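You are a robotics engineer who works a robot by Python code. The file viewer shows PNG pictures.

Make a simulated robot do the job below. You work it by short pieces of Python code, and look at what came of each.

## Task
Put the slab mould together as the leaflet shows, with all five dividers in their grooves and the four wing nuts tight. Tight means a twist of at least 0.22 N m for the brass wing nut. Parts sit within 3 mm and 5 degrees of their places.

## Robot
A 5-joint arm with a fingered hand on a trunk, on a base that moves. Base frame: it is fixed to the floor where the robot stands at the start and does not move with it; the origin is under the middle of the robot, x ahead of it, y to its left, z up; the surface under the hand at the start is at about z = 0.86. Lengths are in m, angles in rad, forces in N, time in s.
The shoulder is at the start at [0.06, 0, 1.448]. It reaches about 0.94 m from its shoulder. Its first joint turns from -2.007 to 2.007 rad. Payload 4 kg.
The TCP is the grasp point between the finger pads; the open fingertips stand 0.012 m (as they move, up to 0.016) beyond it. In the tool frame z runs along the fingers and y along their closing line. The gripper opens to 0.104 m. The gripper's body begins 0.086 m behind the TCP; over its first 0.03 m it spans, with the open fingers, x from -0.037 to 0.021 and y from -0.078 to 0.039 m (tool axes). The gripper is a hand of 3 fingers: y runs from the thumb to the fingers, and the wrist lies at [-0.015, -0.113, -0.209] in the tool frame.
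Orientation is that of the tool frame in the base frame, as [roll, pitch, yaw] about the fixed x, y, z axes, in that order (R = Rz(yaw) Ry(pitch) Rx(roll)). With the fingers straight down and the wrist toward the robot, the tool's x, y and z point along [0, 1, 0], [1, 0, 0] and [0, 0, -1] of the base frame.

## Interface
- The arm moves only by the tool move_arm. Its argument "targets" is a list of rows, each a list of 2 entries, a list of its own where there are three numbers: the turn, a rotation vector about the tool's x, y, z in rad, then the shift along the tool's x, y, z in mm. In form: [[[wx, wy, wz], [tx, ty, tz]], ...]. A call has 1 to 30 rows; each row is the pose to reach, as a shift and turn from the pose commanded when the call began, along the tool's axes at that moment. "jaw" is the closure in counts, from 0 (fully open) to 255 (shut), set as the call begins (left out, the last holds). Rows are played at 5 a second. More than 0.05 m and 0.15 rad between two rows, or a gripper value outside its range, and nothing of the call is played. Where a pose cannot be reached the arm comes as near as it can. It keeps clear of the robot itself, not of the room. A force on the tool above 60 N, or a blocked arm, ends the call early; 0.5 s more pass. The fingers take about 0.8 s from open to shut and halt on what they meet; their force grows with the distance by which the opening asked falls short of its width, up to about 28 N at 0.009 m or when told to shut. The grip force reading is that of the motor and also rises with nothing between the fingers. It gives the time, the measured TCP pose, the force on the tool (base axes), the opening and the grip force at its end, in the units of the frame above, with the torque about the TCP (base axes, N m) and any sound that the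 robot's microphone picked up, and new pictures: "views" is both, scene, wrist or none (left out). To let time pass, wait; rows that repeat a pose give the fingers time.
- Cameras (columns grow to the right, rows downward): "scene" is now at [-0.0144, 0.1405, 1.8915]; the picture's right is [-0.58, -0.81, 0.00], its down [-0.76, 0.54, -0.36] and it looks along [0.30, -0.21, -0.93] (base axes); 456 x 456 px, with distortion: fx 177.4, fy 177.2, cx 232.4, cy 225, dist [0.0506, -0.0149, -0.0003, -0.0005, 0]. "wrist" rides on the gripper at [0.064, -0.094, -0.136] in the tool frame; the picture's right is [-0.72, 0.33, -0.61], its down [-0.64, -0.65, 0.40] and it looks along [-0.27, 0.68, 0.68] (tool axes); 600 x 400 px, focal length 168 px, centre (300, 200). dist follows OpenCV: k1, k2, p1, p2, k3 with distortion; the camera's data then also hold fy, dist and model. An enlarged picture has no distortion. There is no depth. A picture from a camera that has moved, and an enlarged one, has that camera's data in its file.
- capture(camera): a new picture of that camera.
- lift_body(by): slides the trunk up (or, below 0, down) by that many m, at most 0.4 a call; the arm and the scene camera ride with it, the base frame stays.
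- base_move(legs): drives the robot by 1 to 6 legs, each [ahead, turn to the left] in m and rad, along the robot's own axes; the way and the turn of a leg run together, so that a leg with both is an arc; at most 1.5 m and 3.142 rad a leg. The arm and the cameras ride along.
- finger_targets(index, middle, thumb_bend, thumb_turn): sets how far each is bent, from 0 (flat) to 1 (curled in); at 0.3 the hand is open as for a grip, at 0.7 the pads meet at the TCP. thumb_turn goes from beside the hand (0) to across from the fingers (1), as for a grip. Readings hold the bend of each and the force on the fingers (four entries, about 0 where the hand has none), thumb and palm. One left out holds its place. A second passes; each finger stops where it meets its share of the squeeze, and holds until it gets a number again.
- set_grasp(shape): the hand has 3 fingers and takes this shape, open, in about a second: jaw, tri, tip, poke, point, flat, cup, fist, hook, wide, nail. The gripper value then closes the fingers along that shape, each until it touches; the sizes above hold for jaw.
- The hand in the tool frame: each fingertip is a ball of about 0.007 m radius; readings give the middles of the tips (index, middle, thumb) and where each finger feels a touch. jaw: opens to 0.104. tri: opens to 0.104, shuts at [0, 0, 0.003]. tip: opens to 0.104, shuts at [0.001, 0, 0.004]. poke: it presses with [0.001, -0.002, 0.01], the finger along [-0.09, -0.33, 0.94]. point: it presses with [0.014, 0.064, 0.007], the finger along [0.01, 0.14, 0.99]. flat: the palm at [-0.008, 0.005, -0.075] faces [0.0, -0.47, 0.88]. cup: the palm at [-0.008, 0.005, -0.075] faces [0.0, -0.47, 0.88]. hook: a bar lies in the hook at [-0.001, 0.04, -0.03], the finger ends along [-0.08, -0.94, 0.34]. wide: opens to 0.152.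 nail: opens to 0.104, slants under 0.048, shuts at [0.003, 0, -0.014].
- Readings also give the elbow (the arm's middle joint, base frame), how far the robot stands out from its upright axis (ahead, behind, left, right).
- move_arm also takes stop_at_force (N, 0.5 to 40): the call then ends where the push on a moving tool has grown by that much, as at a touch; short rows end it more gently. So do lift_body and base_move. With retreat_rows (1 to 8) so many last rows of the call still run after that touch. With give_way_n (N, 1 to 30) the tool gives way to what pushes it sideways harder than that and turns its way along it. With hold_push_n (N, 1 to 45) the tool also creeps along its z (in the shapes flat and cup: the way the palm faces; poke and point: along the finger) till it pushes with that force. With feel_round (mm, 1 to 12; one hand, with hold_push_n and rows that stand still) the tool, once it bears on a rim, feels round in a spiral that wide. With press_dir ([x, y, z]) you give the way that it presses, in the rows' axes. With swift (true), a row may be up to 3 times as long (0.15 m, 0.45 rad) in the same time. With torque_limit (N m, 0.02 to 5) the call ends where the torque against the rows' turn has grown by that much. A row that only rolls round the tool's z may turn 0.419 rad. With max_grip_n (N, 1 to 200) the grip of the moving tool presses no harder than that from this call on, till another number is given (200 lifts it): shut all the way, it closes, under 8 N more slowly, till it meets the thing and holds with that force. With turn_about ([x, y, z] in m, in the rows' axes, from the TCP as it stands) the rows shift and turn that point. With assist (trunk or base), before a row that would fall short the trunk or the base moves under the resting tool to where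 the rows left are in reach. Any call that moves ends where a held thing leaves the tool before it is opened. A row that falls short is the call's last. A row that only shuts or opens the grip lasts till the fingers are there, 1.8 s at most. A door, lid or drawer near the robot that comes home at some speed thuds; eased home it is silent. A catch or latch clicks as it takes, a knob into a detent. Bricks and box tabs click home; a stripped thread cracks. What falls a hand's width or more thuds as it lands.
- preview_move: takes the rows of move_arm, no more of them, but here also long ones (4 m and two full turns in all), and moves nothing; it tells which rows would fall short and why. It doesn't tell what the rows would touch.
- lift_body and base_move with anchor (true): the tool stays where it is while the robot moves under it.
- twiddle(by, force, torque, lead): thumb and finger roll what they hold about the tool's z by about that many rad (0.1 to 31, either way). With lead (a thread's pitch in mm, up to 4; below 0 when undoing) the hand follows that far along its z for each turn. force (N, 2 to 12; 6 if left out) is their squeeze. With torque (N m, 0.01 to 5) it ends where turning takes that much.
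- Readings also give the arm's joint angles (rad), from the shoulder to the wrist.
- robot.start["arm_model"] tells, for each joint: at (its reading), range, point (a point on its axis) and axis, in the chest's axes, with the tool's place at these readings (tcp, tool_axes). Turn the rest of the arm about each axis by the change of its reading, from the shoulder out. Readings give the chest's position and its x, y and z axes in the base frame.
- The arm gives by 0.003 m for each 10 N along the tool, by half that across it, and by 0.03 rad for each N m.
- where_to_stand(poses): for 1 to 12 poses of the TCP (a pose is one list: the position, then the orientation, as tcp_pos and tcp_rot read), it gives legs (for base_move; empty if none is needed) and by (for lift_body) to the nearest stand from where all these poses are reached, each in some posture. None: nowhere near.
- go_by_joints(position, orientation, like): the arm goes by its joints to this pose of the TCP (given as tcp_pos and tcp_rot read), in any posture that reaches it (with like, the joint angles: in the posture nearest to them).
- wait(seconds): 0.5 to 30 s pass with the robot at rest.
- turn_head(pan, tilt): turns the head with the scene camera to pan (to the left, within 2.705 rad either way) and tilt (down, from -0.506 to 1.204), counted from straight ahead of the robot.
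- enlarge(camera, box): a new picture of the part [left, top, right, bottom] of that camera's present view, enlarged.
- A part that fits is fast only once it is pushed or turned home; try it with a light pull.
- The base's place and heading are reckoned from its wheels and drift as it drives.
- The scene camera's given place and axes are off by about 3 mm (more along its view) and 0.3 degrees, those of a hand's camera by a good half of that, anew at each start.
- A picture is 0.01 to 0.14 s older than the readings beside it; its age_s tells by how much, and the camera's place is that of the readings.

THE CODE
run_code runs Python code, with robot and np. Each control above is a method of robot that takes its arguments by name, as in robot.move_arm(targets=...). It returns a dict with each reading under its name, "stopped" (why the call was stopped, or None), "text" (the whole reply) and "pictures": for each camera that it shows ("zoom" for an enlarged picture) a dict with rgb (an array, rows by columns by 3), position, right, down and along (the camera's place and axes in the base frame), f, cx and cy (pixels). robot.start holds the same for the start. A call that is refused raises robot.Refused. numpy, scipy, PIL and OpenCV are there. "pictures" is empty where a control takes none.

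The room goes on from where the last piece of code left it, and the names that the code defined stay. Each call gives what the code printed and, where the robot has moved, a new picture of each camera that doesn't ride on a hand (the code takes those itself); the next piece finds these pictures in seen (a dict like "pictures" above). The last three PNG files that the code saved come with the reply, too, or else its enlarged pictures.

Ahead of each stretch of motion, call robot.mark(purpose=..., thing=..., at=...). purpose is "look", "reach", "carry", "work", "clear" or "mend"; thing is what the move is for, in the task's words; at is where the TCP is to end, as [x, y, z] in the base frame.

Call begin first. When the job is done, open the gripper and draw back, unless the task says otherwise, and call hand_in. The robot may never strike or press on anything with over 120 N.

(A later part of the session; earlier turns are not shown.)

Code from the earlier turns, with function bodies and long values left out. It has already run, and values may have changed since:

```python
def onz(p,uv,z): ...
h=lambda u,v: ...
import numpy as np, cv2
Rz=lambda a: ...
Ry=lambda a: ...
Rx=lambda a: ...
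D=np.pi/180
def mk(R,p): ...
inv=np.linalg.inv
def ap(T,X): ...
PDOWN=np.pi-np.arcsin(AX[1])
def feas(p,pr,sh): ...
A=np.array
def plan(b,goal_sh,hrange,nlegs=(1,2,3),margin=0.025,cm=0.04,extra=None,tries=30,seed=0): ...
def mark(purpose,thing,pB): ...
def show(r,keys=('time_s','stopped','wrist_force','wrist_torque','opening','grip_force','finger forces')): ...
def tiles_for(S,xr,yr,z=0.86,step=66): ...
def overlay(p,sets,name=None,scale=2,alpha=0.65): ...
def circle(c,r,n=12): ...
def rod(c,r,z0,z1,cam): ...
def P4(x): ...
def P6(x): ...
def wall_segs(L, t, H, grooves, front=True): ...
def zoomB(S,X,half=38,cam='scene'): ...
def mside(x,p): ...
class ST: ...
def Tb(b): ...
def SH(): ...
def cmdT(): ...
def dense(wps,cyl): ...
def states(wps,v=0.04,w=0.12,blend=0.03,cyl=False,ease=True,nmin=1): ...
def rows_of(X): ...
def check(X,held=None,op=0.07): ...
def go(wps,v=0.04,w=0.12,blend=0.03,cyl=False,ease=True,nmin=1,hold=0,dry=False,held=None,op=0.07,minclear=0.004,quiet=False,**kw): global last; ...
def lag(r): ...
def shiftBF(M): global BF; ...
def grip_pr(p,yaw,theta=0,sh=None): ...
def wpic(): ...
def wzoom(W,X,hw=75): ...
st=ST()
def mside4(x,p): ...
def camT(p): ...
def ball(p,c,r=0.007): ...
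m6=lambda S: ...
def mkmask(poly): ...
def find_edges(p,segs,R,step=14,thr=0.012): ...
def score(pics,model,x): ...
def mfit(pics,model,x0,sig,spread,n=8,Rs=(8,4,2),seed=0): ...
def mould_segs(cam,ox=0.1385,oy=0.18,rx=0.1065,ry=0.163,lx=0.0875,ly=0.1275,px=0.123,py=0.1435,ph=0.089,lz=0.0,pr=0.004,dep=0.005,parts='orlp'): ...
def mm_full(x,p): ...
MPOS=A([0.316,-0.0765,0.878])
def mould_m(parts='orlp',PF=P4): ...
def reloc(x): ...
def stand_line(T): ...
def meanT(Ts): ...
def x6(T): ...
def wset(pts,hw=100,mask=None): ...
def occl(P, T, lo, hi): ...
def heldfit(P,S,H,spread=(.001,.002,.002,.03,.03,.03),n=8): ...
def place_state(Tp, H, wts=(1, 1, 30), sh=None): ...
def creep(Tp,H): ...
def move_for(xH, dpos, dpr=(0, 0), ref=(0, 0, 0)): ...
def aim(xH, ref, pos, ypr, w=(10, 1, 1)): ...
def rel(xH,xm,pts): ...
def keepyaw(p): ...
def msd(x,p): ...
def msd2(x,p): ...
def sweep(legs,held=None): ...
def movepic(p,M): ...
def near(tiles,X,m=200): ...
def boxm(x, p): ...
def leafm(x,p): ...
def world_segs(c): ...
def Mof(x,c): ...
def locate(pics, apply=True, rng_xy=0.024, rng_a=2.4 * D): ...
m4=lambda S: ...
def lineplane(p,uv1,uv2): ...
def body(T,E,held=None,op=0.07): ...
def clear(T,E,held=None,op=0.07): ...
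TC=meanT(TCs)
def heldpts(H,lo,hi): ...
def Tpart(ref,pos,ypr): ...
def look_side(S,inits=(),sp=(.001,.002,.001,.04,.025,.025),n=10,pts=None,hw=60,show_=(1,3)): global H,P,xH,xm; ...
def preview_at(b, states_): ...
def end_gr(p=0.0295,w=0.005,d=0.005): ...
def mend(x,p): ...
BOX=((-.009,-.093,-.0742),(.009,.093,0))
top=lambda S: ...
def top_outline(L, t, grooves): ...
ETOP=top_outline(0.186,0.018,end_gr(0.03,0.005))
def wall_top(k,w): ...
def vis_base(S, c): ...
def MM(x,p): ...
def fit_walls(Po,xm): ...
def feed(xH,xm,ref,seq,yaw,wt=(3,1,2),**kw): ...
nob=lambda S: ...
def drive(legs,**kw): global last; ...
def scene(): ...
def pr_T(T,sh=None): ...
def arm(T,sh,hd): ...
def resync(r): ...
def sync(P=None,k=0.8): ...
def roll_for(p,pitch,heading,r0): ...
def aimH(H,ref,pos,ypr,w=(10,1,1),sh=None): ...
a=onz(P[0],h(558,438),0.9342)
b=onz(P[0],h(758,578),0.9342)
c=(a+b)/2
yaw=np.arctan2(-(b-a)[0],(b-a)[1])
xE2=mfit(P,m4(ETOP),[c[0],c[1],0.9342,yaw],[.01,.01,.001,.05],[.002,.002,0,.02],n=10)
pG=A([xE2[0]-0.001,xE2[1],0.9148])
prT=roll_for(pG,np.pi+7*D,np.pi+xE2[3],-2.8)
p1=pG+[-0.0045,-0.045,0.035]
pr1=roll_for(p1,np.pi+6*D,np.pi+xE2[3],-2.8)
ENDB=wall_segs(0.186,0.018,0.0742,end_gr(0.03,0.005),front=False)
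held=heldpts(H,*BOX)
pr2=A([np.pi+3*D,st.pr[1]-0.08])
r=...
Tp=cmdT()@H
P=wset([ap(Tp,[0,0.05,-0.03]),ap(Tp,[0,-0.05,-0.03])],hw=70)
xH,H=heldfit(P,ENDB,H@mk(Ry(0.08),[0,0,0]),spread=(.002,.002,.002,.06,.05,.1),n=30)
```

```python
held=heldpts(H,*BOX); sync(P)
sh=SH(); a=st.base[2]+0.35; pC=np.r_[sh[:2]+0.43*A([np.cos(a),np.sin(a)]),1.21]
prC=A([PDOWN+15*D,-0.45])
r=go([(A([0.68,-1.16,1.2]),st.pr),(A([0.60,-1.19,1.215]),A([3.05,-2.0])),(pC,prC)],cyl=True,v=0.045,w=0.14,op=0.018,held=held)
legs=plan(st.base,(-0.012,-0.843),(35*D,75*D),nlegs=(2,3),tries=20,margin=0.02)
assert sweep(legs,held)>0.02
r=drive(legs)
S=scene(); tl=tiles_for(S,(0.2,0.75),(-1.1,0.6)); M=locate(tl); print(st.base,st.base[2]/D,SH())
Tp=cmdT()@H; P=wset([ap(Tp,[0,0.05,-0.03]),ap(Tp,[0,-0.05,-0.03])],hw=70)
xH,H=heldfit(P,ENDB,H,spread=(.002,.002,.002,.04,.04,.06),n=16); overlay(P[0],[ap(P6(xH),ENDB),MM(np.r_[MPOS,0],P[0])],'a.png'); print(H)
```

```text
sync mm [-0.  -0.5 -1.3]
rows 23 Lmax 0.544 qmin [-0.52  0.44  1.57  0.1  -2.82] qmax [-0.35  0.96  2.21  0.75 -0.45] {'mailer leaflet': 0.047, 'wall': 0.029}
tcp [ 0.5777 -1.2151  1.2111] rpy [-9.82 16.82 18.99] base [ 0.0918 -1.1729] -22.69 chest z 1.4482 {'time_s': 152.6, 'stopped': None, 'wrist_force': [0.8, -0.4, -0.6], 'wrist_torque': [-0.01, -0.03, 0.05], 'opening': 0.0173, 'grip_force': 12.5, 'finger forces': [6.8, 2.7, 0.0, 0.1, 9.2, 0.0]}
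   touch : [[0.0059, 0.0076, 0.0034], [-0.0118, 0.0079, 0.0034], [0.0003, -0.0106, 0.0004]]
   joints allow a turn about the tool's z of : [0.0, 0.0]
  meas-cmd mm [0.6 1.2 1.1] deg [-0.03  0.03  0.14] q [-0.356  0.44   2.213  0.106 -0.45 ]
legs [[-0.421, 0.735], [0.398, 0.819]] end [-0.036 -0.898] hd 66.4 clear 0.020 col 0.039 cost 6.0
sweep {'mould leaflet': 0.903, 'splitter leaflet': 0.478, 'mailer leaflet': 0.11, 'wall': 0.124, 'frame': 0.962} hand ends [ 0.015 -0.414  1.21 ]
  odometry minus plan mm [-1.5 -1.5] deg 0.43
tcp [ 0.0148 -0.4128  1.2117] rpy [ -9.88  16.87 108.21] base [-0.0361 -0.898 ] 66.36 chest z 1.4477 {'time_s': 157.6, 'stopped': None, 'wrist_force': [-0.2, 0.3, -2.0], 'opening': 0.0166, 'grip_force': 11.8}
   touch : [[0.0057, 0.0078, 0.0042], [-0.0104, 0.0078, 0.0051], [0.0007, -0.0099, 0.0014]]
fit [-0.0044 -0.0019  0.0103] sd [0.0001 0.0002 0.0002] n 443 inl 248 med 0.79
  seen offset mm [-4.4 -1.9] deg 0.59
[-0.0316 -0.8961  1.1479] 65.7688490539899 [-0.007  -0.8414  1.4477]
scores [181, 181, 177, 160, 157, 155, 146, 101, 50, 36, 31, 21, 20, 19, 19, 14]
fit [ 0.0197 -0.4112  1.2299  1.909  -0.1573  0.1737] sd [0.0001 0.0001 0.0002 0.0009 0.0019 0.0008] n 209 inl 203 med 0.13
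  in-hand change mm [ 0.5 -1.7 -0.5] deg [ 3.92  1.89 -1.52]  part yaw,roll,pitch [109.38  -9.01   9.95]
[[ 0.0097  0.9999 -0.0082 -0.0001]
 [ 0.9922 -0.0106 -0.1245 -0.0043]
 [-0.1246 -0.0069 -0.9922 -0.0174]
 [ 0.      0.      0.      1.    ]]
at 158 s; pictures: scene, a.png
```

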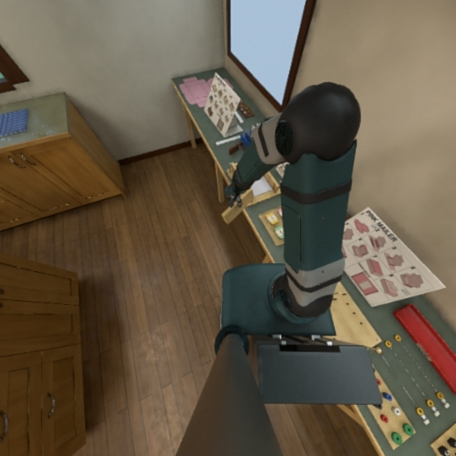

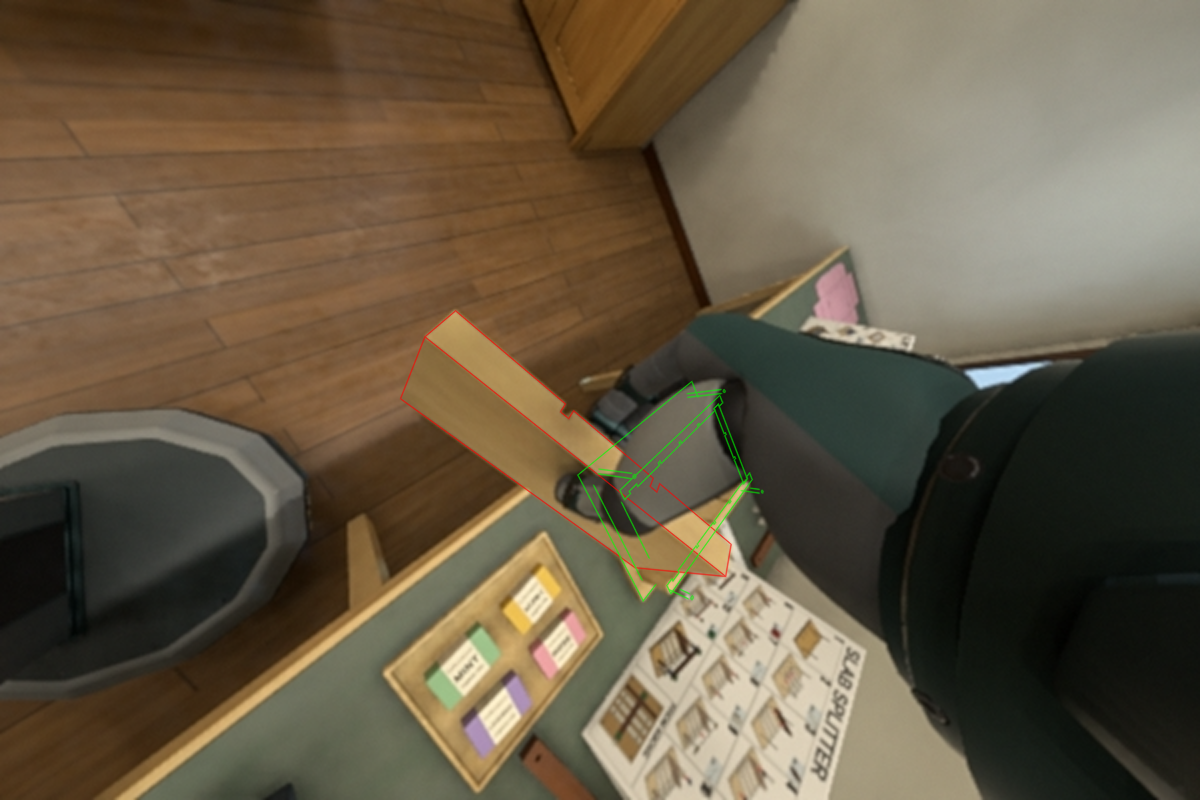

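```python
sync(P)
pT,prT=aimH(H,(0,0,-0.0742),MPOS+[0,-0.1373,0.03],(90,0,2.5),(10,0.01,5))
Tl=feas(pT,prT,SH())@H; rho=x6(Tl)[4]; print('roll',rho/D, arm(feas(pT+[0,0,-0.035],prT,SH()),SH(),st.base[2]))
# same wrist joints, wall centre over the strip, low corner 15 mm above the bench
def put(H,pr,ref,pos):
    p=A(pos,float)+[0,0,0.05]
    for i in range(8): p=p+pos-ap(feas(p,pr,SH())@H,ref)
    return p
prP=prT+[-2*D,0]
p=put(H,prP,(0,0.093,-0.0742),A([0.235,-0.292,0.878])); print(p,x6(feas(p,prP,SH())@H)[3:]/D)
held=heldpts(H,*BOX)
r=go([(A([p[0]-0.01,p[1]-0.02,1.06]),prP),(p,prP)],cyl=True,v=0.04,blend=0.025,op=0.018,held=held)
ENDS=[(0,0.093,-0.0742),(0,0,-0.0742),(0,-0.093,-0.0742)]; LOOK=[(0,0.085,-0.05),(0,0,-0.045),(0,-0.085,-0.05)]
xm=np.r_[MPOS,0]
look_side(ENDB,show_=(0,))
```

```text
sync mm [-0.9  1.2  2. ]
aim [ 0.3024 -0.2093  0.9625] [ 2.605 -0.513] part ypr [ 90.   -14.04   2.5 ]
roll -14.042616166381945 (array([ 0.0263,  1.7113,  0.6073,  0.2864, -0.5127]), array([ 0.1366, -0.5435,  1.3631]), np.float64(0.6845392445078133))
[ 0.3104 -0.2942  0.9564] [ 85.972  -14.9111   0.6983]
rows 13 Lmax 0.602 qmin [-0.33  0.47  1.27 -0.1  -0.51] qmax [ 0.1   1.39  2.19  0.09 -0.45] {}
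tcp [ 0.3122 -0.2943  0.9554] rpy [-15.61   7.54  83.6 ] base [-0.0305 -0.8964] 65.79 chest z 1.4483 {'time_s': 160.8, 'stopped': None, 'wrist_force': [0.6, -0.2, -1.4], 'wrist_torque': [0.0, -0.04, 0.02], 'opening': 0.0166, 'grip_force': 11.7, 'finger forces': [6.5, 2.6, 0.0, 0.0, 9.1, 0.1]}
   touch : [[0.0058, 0.0079, 0.004], [-0.0109, 0.0083, 0.0045], [0.0001, -0.01, 0.0028]]
   joints allow a turn about the tool's z of : [0.0, 0.0]
  meas-cmd mm [ 1.7 -0.1 -1. ] deg [-0.1  -0.08  0.09] q [ 0.098  1.391  1.269 -0.087 -0.518]
fit [ 0.3067 -0.2949  0.9727  1.488  -0.2384  0.0499] sd [0.0001 0.0001 0.0002 0.0008 0.0013 0.0006] n 243 inl 232 med 0.08
  in-hand change mm [ 0.9 -0.3 -0.4] deg [ 1.43  2.15 -0.37]
fit [ 0.3161 -0.0761  0.8764 -0.0044] sd [0.0002 0.0004 0.0006 0.0016] n 99 inl 89 med 0.22
  rel mould mm [[-81.5, -217.8, 2.4], [8.7, -223.8, 24.4], [98.9, -229.8, 46.3]] ypr [ 85.51 -13.66   2.86]
at 161 s; pictures: scene, a.png
```

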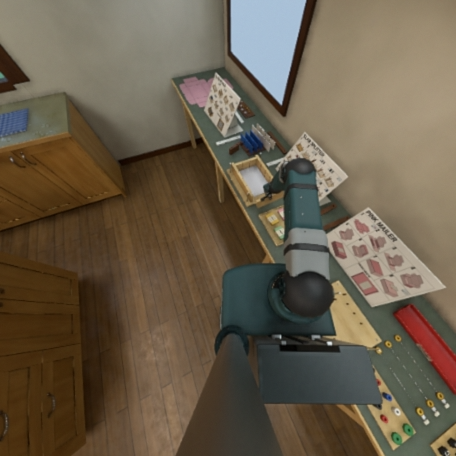

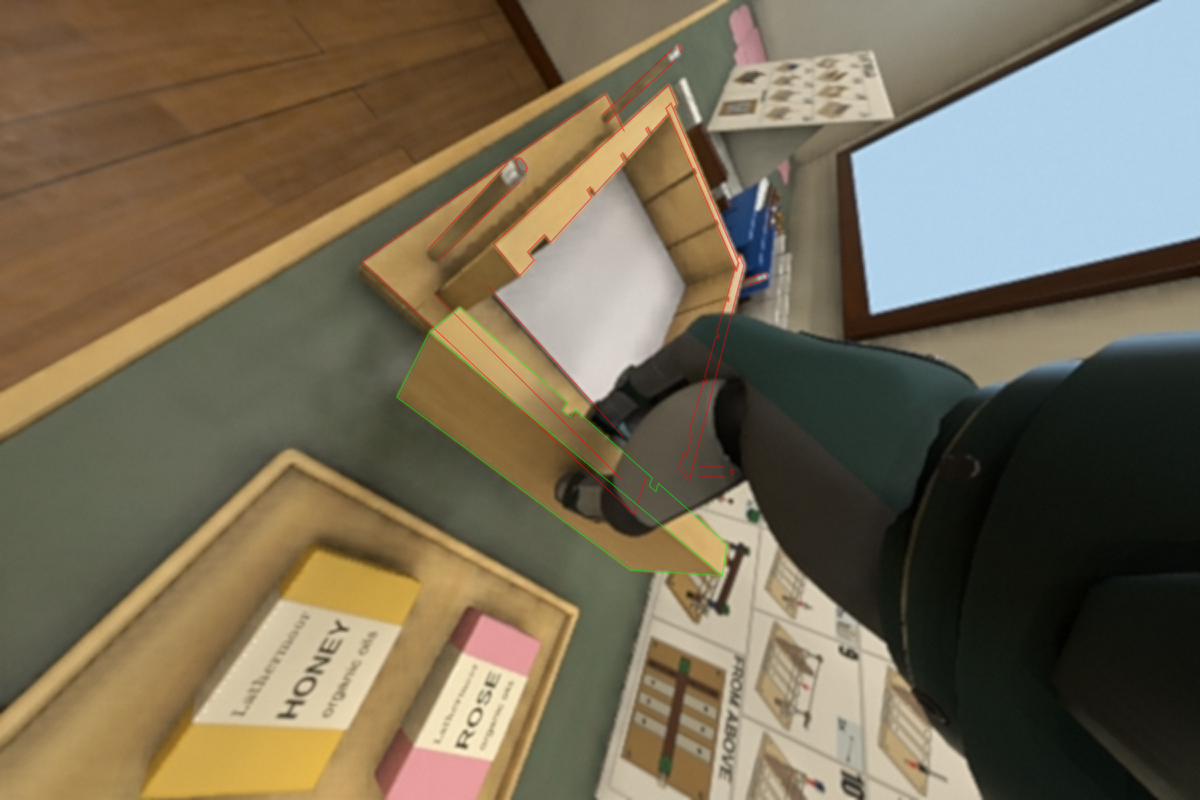

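```python
mark('work','second end wall',st.p+[0.02,0,-0.04])
sync(P,0.5)
pT=A([0.316,-0.2138,0.97]); prF,f=grip_pr(pT,np.pi/2,-4*D); print(f/D,prF,st.pr)
C=ap(P6(xH),ENDS[0])+(st.p-(camT(P[0])@inv(TC))[:3,3]); C[2]=0.8603
g=ap(inv(H),[0,0,0.003])-A(ENDS[0]); yawP=x6(feas(st.p,prF,SH())@H)[3]; print(g,yawP/D)
Hc=inv(cmdT())@mk(P6(xH)[:3,:3],ap(cmdT(),H[:3,3])); r0=x6(feas(st.p,prF,SH())@H)[4]
wps=[]
for ro in (r0,r0*0.66,r0*0.33,0):
    G=C+Rz(yawP)@Rx(ro)@g; wps.append((G-feas(G,prF,SH())[:3,:3]@[0,0,0.003]-[0,0,0.001*(ro==0)],prF))
r=go(wps,v=0.007,w=0.05,blend=0,op=0.018,stop_at_force=6)
xH0=np.r_[C+Rz(yawP)@(-A(ENDS[0])),yawP,0,0]
Tw=cmdT(); H=inv(Tw)@P6(xH0)
look_side(ENDB,show_=(0,)); print(H)
```

```text
sync mm [ 1.2 -0.  -0.8]
-20.13571686476245 [ 2.4816 -0.5945] [ 2.5706 -0.5145]
[ 0.0016 -0.0933  0.0538] 89.06734451544538
rows 10 Lmax 0.618 qmin [ 0.08  1.39  1.18 -0.25 -0.59] qmax [ 0.11  1.52  1.31 -0.11 -0.53] {}
tcp [ 0.3258 -0.2938  0.918 ] rpy [-19.93   4.02  85.97] base [-0.0309 -0.8966] 65.80 chest z 1.4483 {'time_s': 163.5, 'stopped': None, 'wrist_force': [-0.4, 1.2, 2.6], 'wrist_torque': [-0.02, 0.03, -0.02], 'opening': 0.0144, 'grip_force': 12.0, 'finger forces': [6.1, 3.1, 0.1, 0.1, 9.4, 0.0]}
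   touch : [[0.0057, 0.0072, 0.0039], [-0.01, 0.0081, 0.004], [0.0002, -0.011, 0.002]]
   joints allow a turn about the tool's z of : [0.0, 0.0]
  meas-cmd mm [-0.2 -0.6  2.1] deg [-0.    0.2  -0.07] q [ 0.11   1.51   1.189 -0.216 -0.592]
fit [ 0.3239 -0.293   0.9348  1.5257  0.0008  0.0362] sd [0.     0.0001 0.0001 0.0007 0.0009 0.0008] n 231 inl 226 med 0.10
  in-hand change mm [ 0.2 -0.2 -2.3] deg [-0.07  2.13 -1.59]
fit [ 0.3156 -0.0742  0.8774 -0.0047] sd [0.0003 0.0005 0.0005 0.0018] n 84 inl 74 med 0.26
  rel mould mm [[-83.8, -217.7, -16.6], [9.1, -221.4, -16.7], [102.1, -225.2, -16.8]] ypr [87.68  0.05  2.07]
[[ 0.0126  0.9398 -0.3416 -0.0065]
 [ 0.9991 -0.0253 -0.0326 -0.0028]
 [-0.0393 -0.3409 -0.9393 -0.0148]
 [ 0.      0.      0.      1.    ]]
at 163 s; pictures: scene, a.png
```

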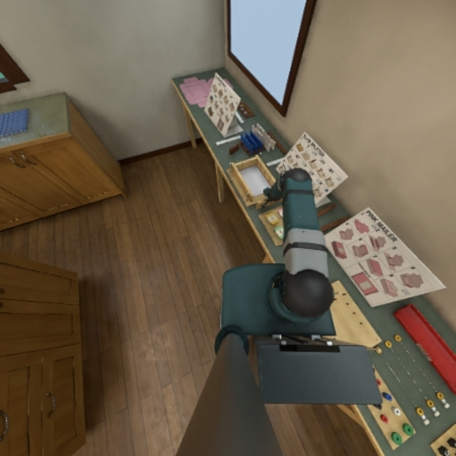

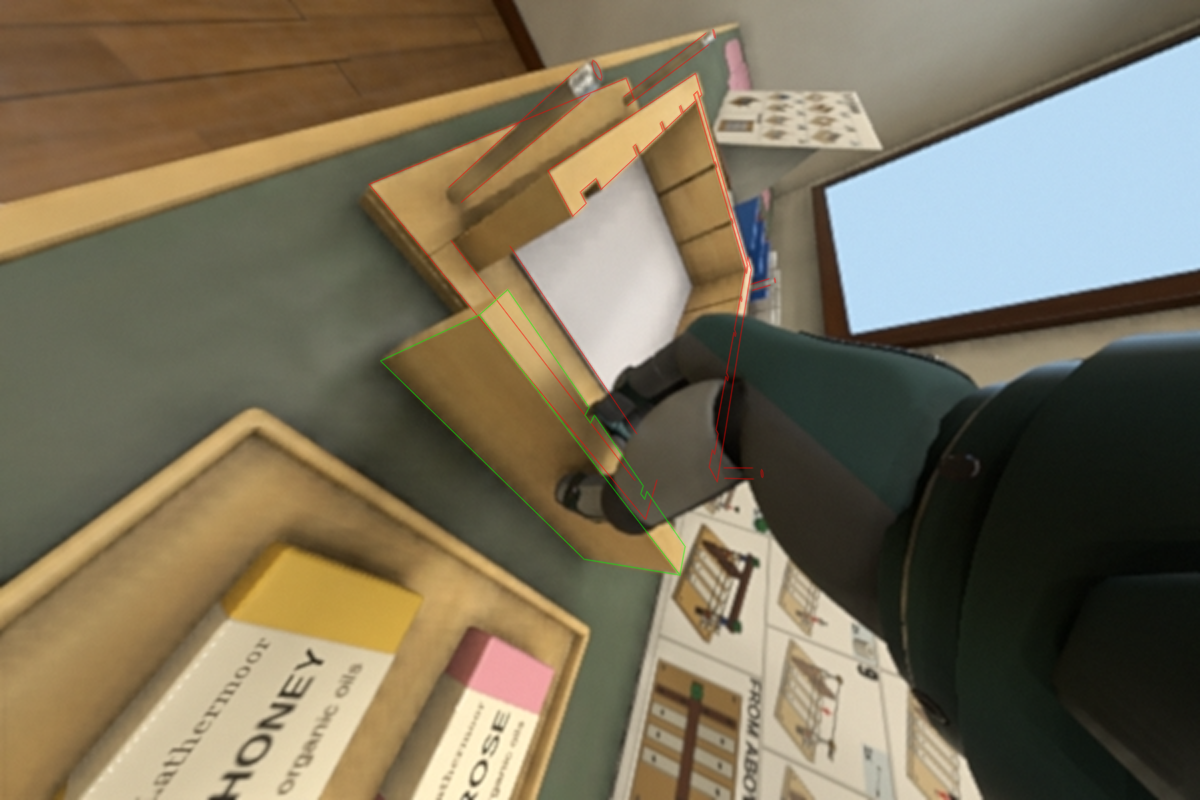

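```python
mark('carry','second end wall',[0.316,-0.2138,0.93])
ENDS=[(-0.009,0.093,-0.0742),(-0.009,0,-0.0742),(-0.009,-0.093,-0.0742)]; LOOK=[(0,0.085,-0.07),(0,0,-0.045),(0,-0.085,-0.07)]
p,pr=aimH(H,ENDS[1],ap(P4(xm),[0.001,-0.144,0.0692+0.012]),(90,-2,-5),(10,0.5,3))
r=go([(A([st.p[0]-0.003,st.p[1],p[2]+0.008]),None),(p,pr)],v=0.03,blend=0.008,op=0.018)
look_side(ENDB,show_=(1,3)); sync(P,0.5); xm=fit_walls(occl(P,P6(xH),*BOX),xm); rel(xH,xm,ENDS);
```

```text
aim [ 0.3128 -0.2121  1.0172] [ 2.355 -0.555] part ypr [90.  -2.1 -5. ]
rows 8 Lmax 0.614 qmin [ 0.04  1.23  1.21 -0.22 -0.59] qmax [ 0.11  1.48  1.43 -0.19 -0.56] {}
tcp [ 0.312  -0.2125  1.0175] rpy [-21.98  -3.01  88.58] base [-0.0305 -0.896 ] 65.79 chest z 1.4483 {'time_s': 165.4, 'stopped': None, 'wrist_force': [0.3, 0.4, -1.9], 'wrist_torque': [-0.02, 0.04, -0.01], 'opening': 0.015, 'grip_force': 12.1, 'finger forces': [6.0, 3.0, 0.0, 0.1, 9.1, 0.1]}
   touch : [[0.0058, 0.0076, 0.0044], [-0.0099, 0.0071, 0.0044], [0.0007, -0.0096, 0.002]]
   joints allow a turn about the tool's z of : [0.0, 0.0]
  meas-cmd mm [-0.8 -0.5  0.3] deg [-0.17 -0.01  0.1 ] q [ 0.038  1.347  1.21  -0.201 -0.557]
fit [ 0.3109 -0.2144  1.0333  1.539  -0.0896 -0.0738] sd [0.     0.0001 0.0001 0.0008 0.0009 0.0009] n 226 inl 215 med 0.15
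  in-hand change mm [ 0.4  1.1 -0.5] deg [-3.07  0.83 -1.93]
fit [ 0.3168 -0.0748  0.8779 -0.0022] sd [0.0001 0.0001 0.0002 0.0005] n 250 inl 193 med 0.43
  rel mould mm [[-91.6, -139.9, 72.8], [0.9, -143.3, 81.1], [93.5, -146.7, 89.4]] ypr [88.3  -5.13 -4.23]
  sync mm [-1.   0.2  0.4]
fit [ 0.3167 -0.0747  0.878  -0.0043 -0.0009 -0.0008  0.0003 -0.0004 -0.      0.0001] sd [0.0001 0.0001 0.0002 0.0006 0.0003 0.0002 0.0001 0.0001 0.001  0.0009] n 259 inl 215 med 0.24
  walls mm {'A': [97.0, -0.8, 69.2], 'B': [-97.1, -0.8, 69.2], 'L': [-0.3, 137.4, 69.2]}
  rel mould mm [[-91.3, -140.2, 72.7], [1.3, -143.4, 81.0], [93.9, -146.5, 89.3]] ypr [88.42 -5.13 -4.23]
at 165 s; pictures: scene, a.png, b.png
```

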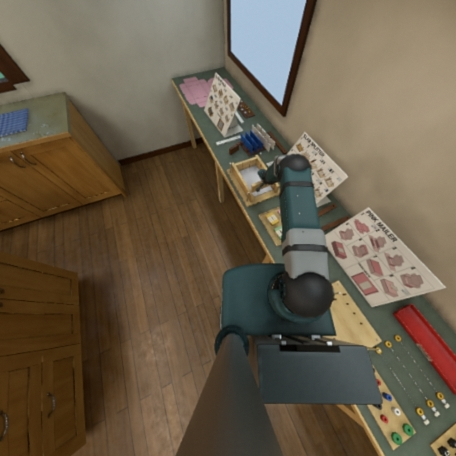

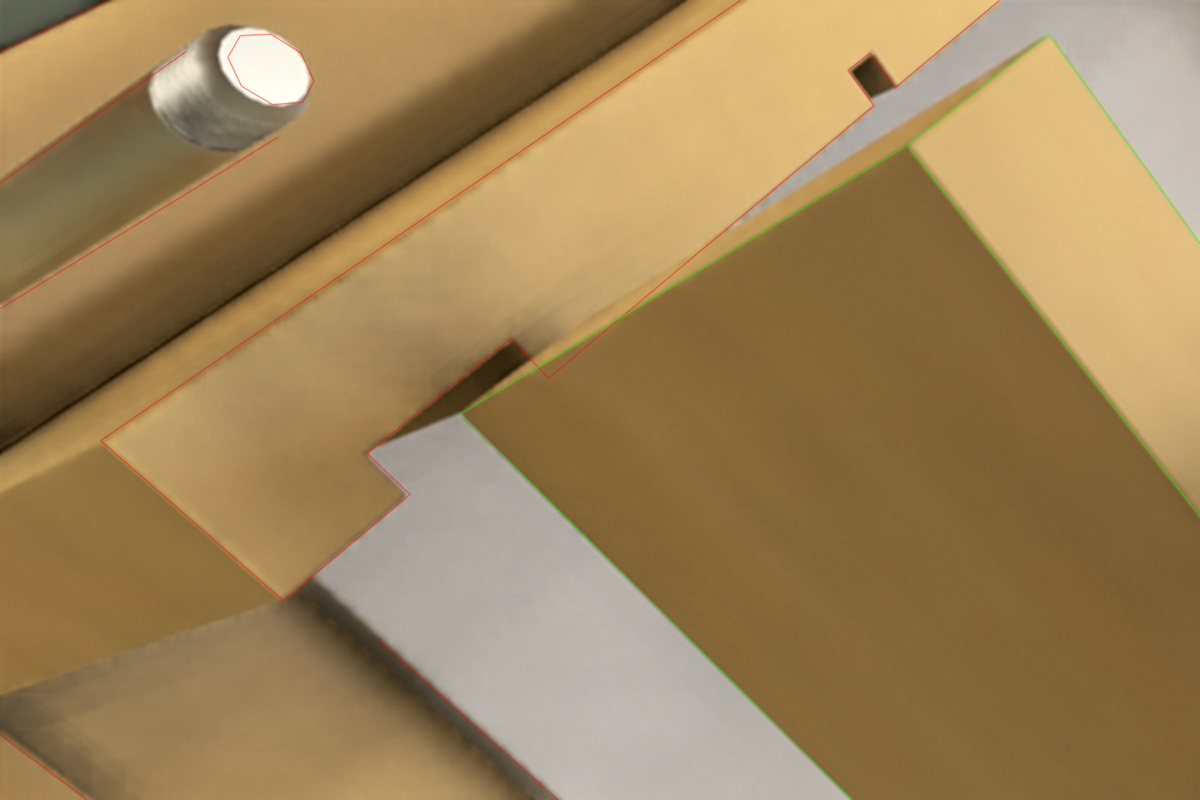

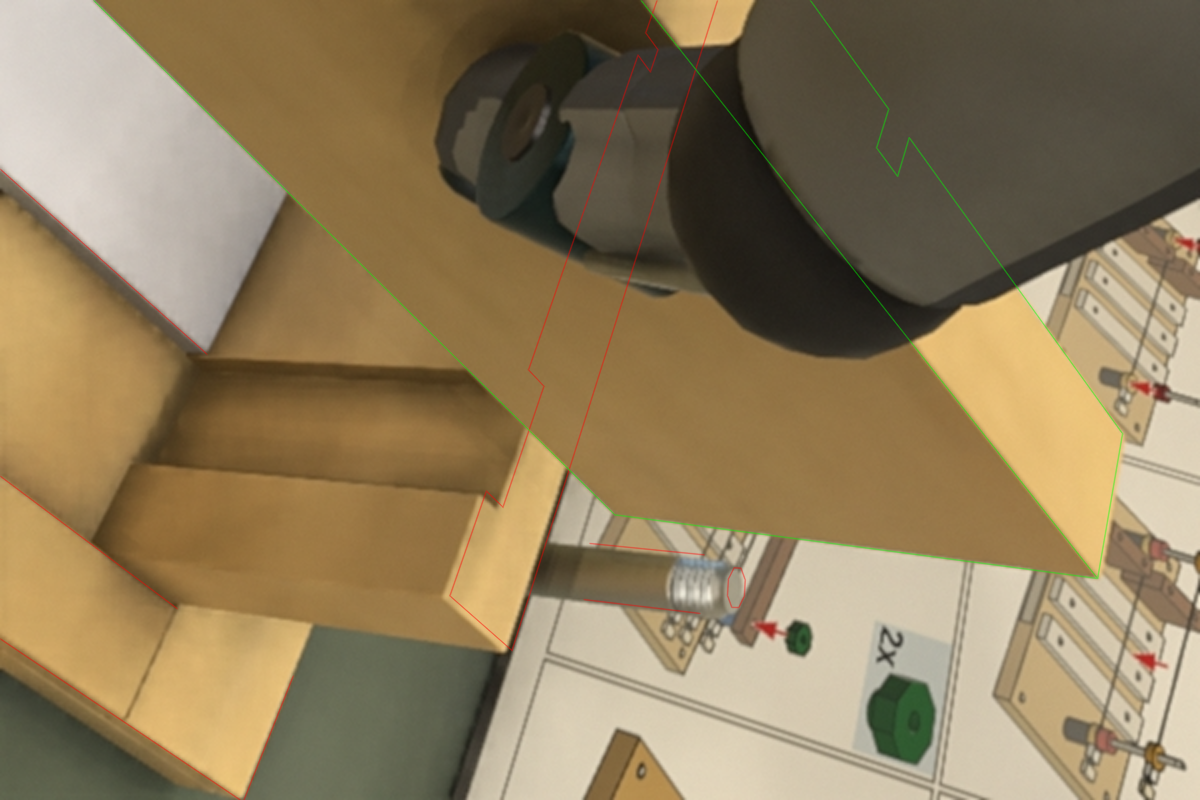

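```python
import types
fs=[k for k,v in globals().items() if isinstance(v,types.FunctionType)]
look_side(ENDB,show_=(0,1,3))
print(creep(Tpart((0,0,0),ap(P4(xm),[0,-0.1373,0.0692]),(90,0,0)),H))
for ypr in [(90,-3,-3),(90,-2,0),(90,0,0),(90,-3,2)]:
    for z in (0.069,0.0,-0.005):
        p,pr=aim(xH,(0,0,-0.0742),ap(P4(xm),[0,-0.1373,z]),ypr,(10,1,1))
    
```

```text
fit [ 0.3109 -0.2144  1.0333  1.539  -0.0896 -0.0737] sd [0.     0.0001 0.0001 0.0008 0.0009 0.0009] n 226 inl 215 med 0.15
  in-hand change mm [ 0.  0. -0.] deg [0. 0. 0.]
fit [ 0.3167 -0.0747  0.878  -0.0044] sd [0.0001 0.0001 0.0001 0.0004] n 254 inl 212 med 0.22
  rel mould mm [[-91.3, -140.2, 72.7], [1.3, -143.3, 81.0], [93.9, -146.5, 89.3]] ypr [88.43 -5.13 -4.22]
(np.float64(1.2757024939808848), np.float64(-0.07154762911760572))
aim [ 0.3103 -0.2125  1.0048] [ 2.391 -0.593] part ypr [89.98 -5.61 -1.75]
aim [ 0.3103 -0.2125  0.9358] [ 2.391 -0.593] part ypr [89.98 -5.61 -1.75]
aim [ 0.3103 -0.2125  0.9308] [ 2.391 -0.593] part ypr [89.98 -5.61 -1.75]
aim [ 0.3117 -0.2096  1.0049] [ 2.446 -0.594] part ypr [89.98 -4.22  1.11]
aim [ 0.3117 -0.2096  0.9359] [ 2.446 -0.594] part ypr [89.98 -4.22  1.11]
aim [ 0.3117 -0.2096  0.9309] [ 2.446 -0.594] part ypr [89.98 -4.22  1.11]
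aim [ 0.3122 -0.2088  1.0049] [ 2.462 -0.593] part ypr [89.97 -3.8   1.92]
aim [ 0.3122 -0.2088  0.9359] [ 2.462 -0.593] part ypr [89.97 -3.8   1.92]
aim [ 0.3122 -0.2088  0.9309] [ 2.462 -0.593] part ypr [89.97 -3.8   1.92]
aim [ 0.3123 -0.2084  1.0049] [ 2.47  -0.594] part ypr [90.   -3.62  2.31]
aim [ 0.3123 -0.2084  0.9359] [ 2.47  -0.594] part ypr [90.   -3.62  2.31]
aim [ 0.3123 -0.2084  0.9309] [ 2.47  -0.594] part ypr [90.   -3.62  2.31]
at 165 s; pictures: a.png, b.png, c.png
```

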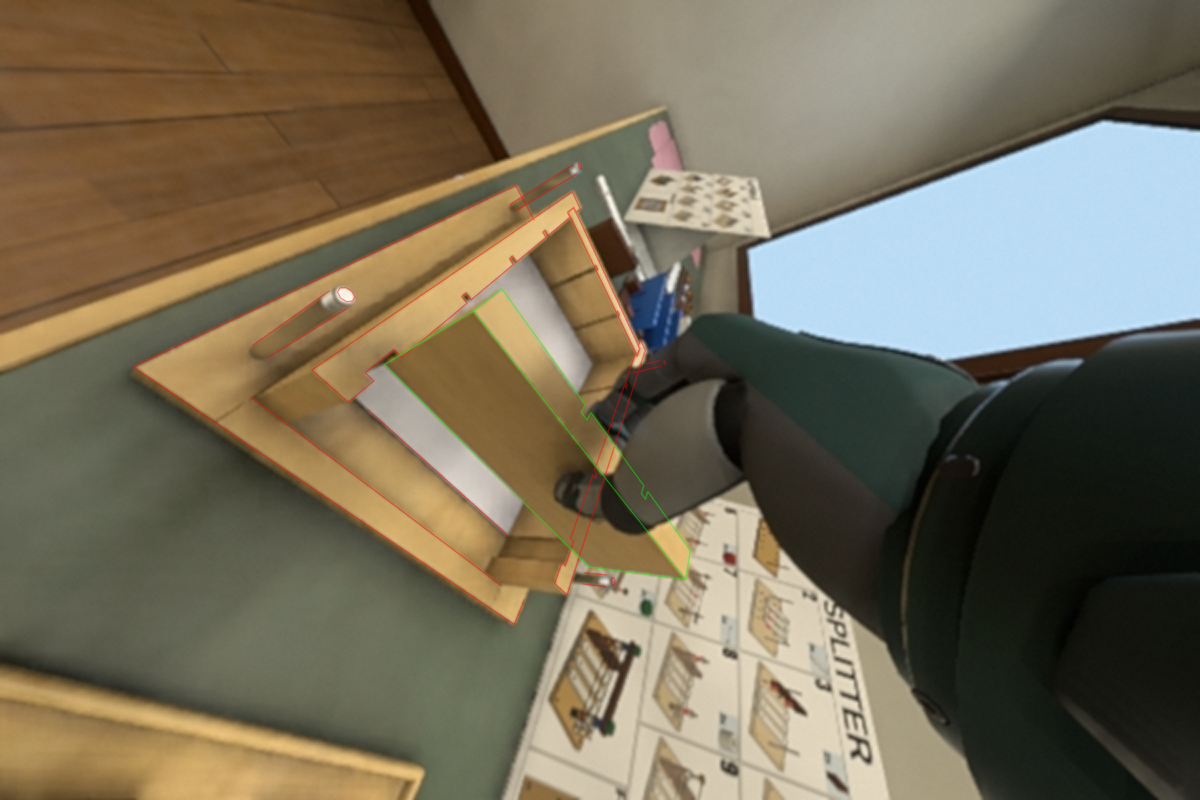

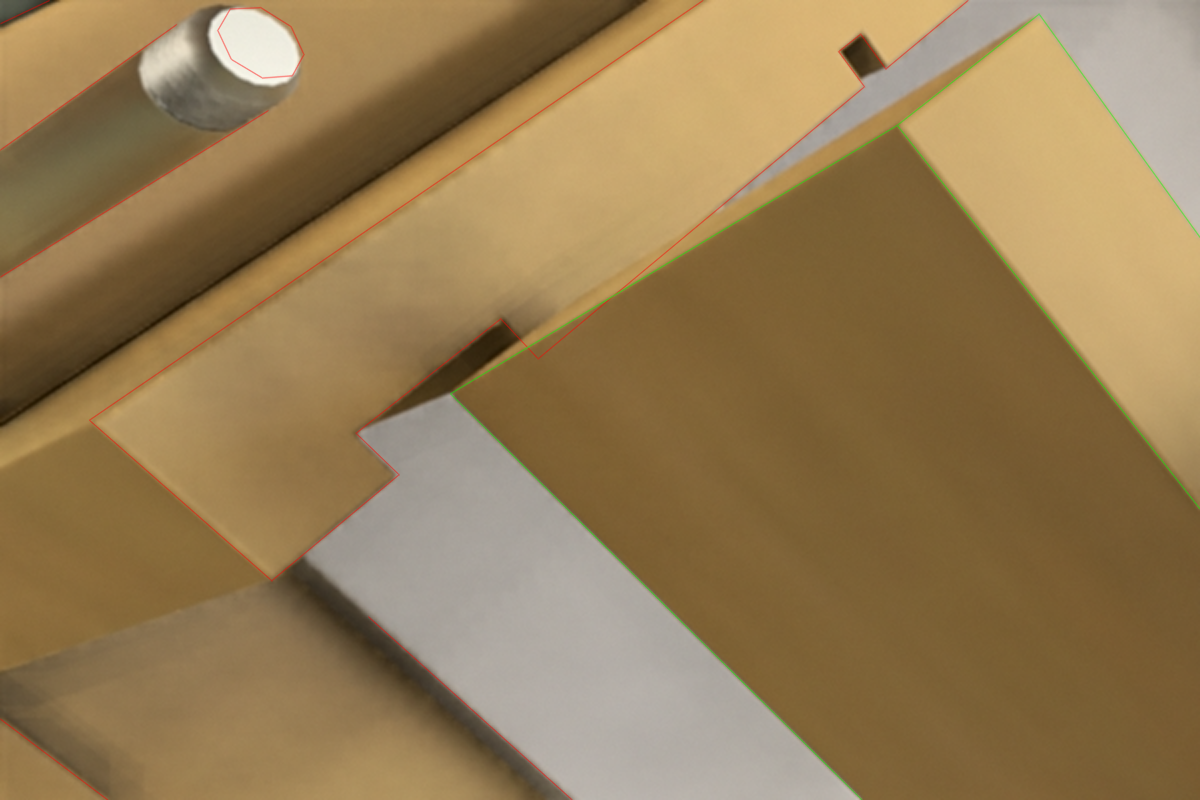

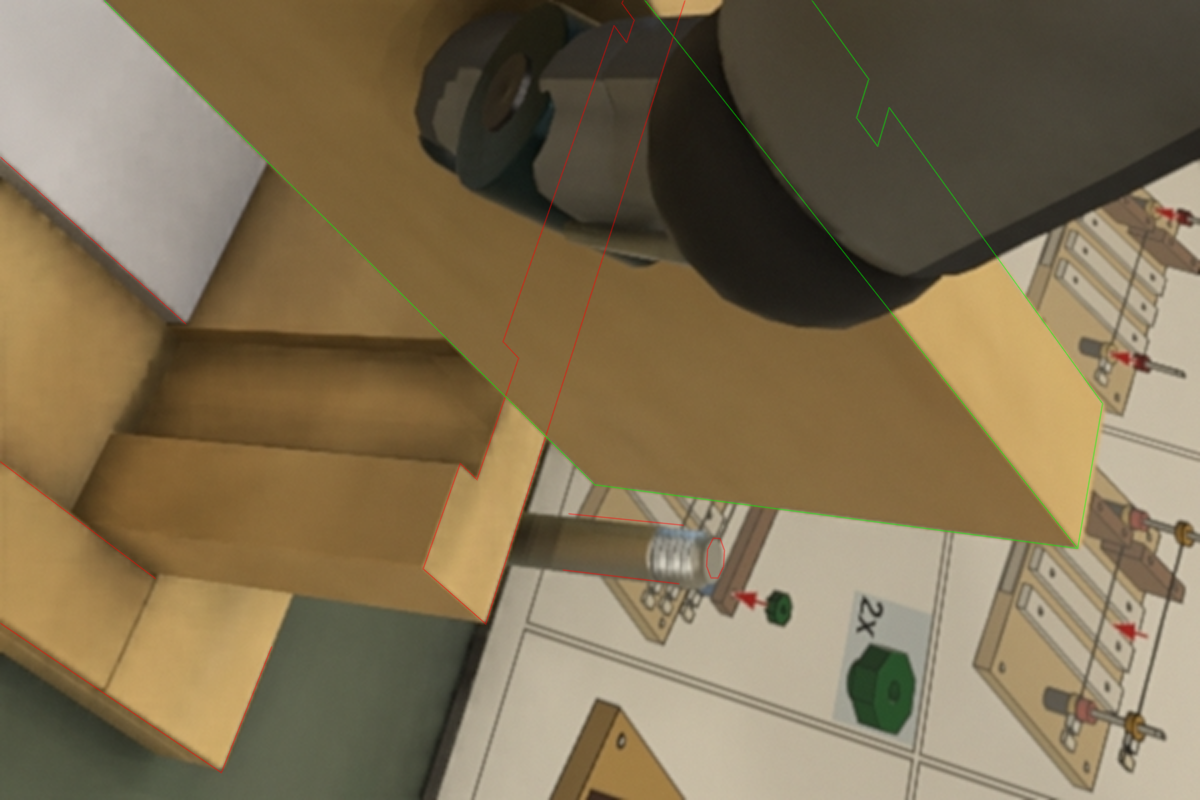

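```python
mark('carry','end wall',ap(P4(xm),[0,-0.1373,0.055]))
ref=ENDS[0]
r=feed(xH,xm,ref,[(-91.0,-144.6,71.6,-6.5,-4),(-91.0,-144.6,68.0,-6.5,-4),(-91.8,-148.0,67.7,-6.5,-4),(-92.8,-147.8,62,-6,-3.2),(-93.3,-147.5,53.0,-6,-3)],90.2,wt=(6,0.2,2),v=0.003,w=0.025,stop_at_force=5)
look_side(ENDB,show_=(1,3))
```

```text
ypr [89.9 -6.7 -4. ]   ypr [89.9 -6.7 -4. ]   ypr [89.9 -6.7 -4. ]   ypr [89.9 -6.3 -3.2]   ypr [89.9 -6.2 -3. ]
rows 10 Lmax 0.618 qmin [ 0.03  1.34  1.18 -0.23 -0.59] qmax [ 0.04  1.39  1.23 -0.2  -0.58] {}
tcp [ 0.3098 -0.2157  0.9991] rpy [-22.94  -2.19  90.01] base [-0.0304 -0.8962] 65.79 chest z 1.4483 {'time_s': 168.3, 'stopped': None, 'wrist_force': [0.0, -1.2, -2.6], 'wrist_torque': [0.0, -0.01, 0.03], 'opening': 0.0154, 'grip_force': 12.0, 'finger forces': [6.2, 2.7, 0.0, 0.1, 9.1, 0.0]}
   touch : [[0.0059, 0.008, 0.0045], [-0.0104, 0.007, 0.0029], [0.0002, -0.01, 0.0025]]
   joints allow a turn about the tool's z of : [0.0, 0.0]
  meas-cmd mm [ 0.9 -0.5 -0.1] deg [ 0.28  0.05 -0.29] q [ 0.035  1.386  1.19  -0.211 -0.586]
fit [ 0.3078 -0.2182  1.0167  1.5559 -0.0831 -0.0473] sd [0.     0.0001 0.0001 0.0009 0.001  0.001 ] n 216 inl 209 med 0.16
  in-hand change mm [ 0.2 -0.5 -0.3] deg [ 1.18  0.62 -0.39]
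fit [ 0.3166 -0.0768  0.8785 -0.005 ] sd [0.0001 0.0001 0.0001 0.0006] n 224 inl 177 med 0.22
  rel mould mm [[-94.6, -145.7, 56.2], [-1.9, -147.0, 63.9], [90.7, -148.3, 71.6]] ypr [89.43 -4.76 -2.71]
at 168 s; pictures: scene, a.png, b.png
```

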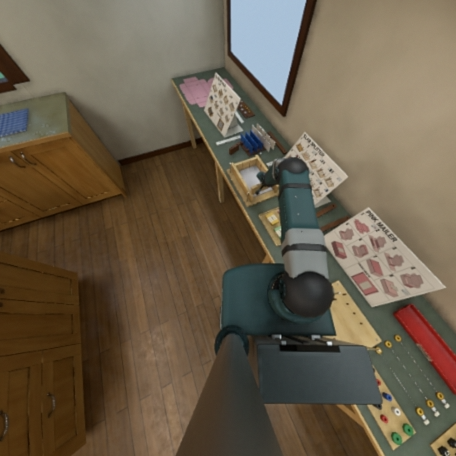

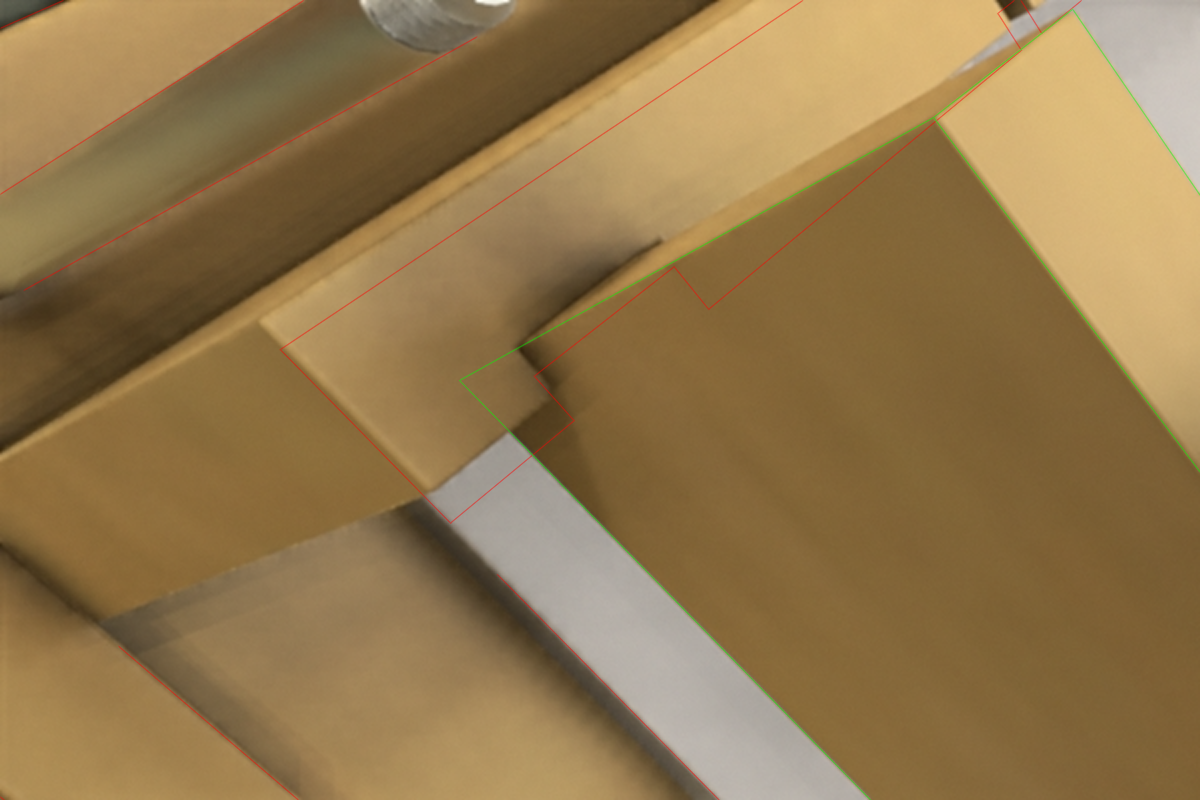

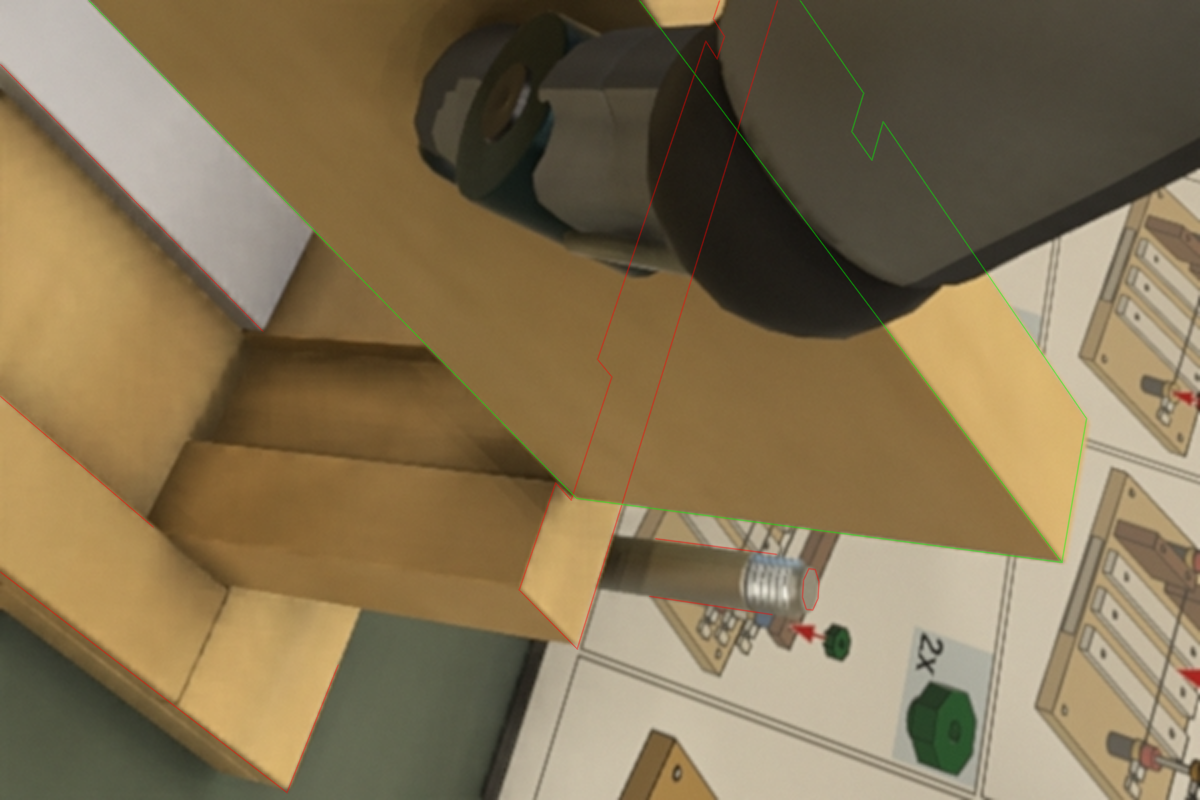

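```python
ref=ENDS[2]
r=feed(xH,xm,ref,[(91.0,-145.5,71.3,-5,-2.7)],90.3,wt=(6,0.2,2),v=0.002,w=0.015,stop_at_force=5)
look_side(ENDB,show_=(1,3))
```

```text
ypr [90.  -5.5 -2.7]
rows 2 Lmax 0.619 qmin [ 0.03  1.39  1.17 -0.21 -0.61] qmax [ 0.03  1.4   1.18 -0.21 -0.6 ] {}
tcp [ 0.3081 -0.2147  0.9989] rpy [-23.68  -1.82  91.08] base [-0.0306 -0.8962] 65.79 chest z 1.4482 {'time_s': 169.1, 'stopped': None, 'wrist_force': [1.2, 0.0, -1.6], 'wrist_torque': [0.0, 0.02, 0.03], 'opening': 0.0154, 'grip_force': 12.2, 'finger forces': [6.1, 2.6, 0.0, 0.1, 8.9, 0.0]}
   touch : [[0.006, 0.0075, 0.0045], [-0.0109, 0.0078, 0.0033], [-0.0001, -0.0093, 0.0018]]
   joints allow a turn about the tool's z of : [0.0, 0.0]
  meas-cmd mm [-0.4 -0.9  1.3] deg [-0.07  0.06 -0.07] q [ 0.033  1.393  1.178 -0.206 -0.606]
fit [ 0.3084 -0.2156  1.0151  1.5708 -0.0917 -0.0483] sd [0.     0.0001 0.0001 0.0009 0.001  0.001 ] n 210 inl 197 med 0.14
  in-hand change mm [ 0.  -0.1  0.1] deg [ 0.1  -0.35 -0.19]
fit [ 0.3175 -0.0751  0.8773 -0.0045] sd [0.0001 0.0001 0.0001 0.0006] n 232 inl 193 med 0.23
  rel mould mm [[-94.2, -145.9, 55.1], [-1.6, -145.9, 63.6], [91.0, -145.9, 72.1]] ypr [90.26 -5.25 -2.77]
at 169 s; pictures: scene, a.png, b.png
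```

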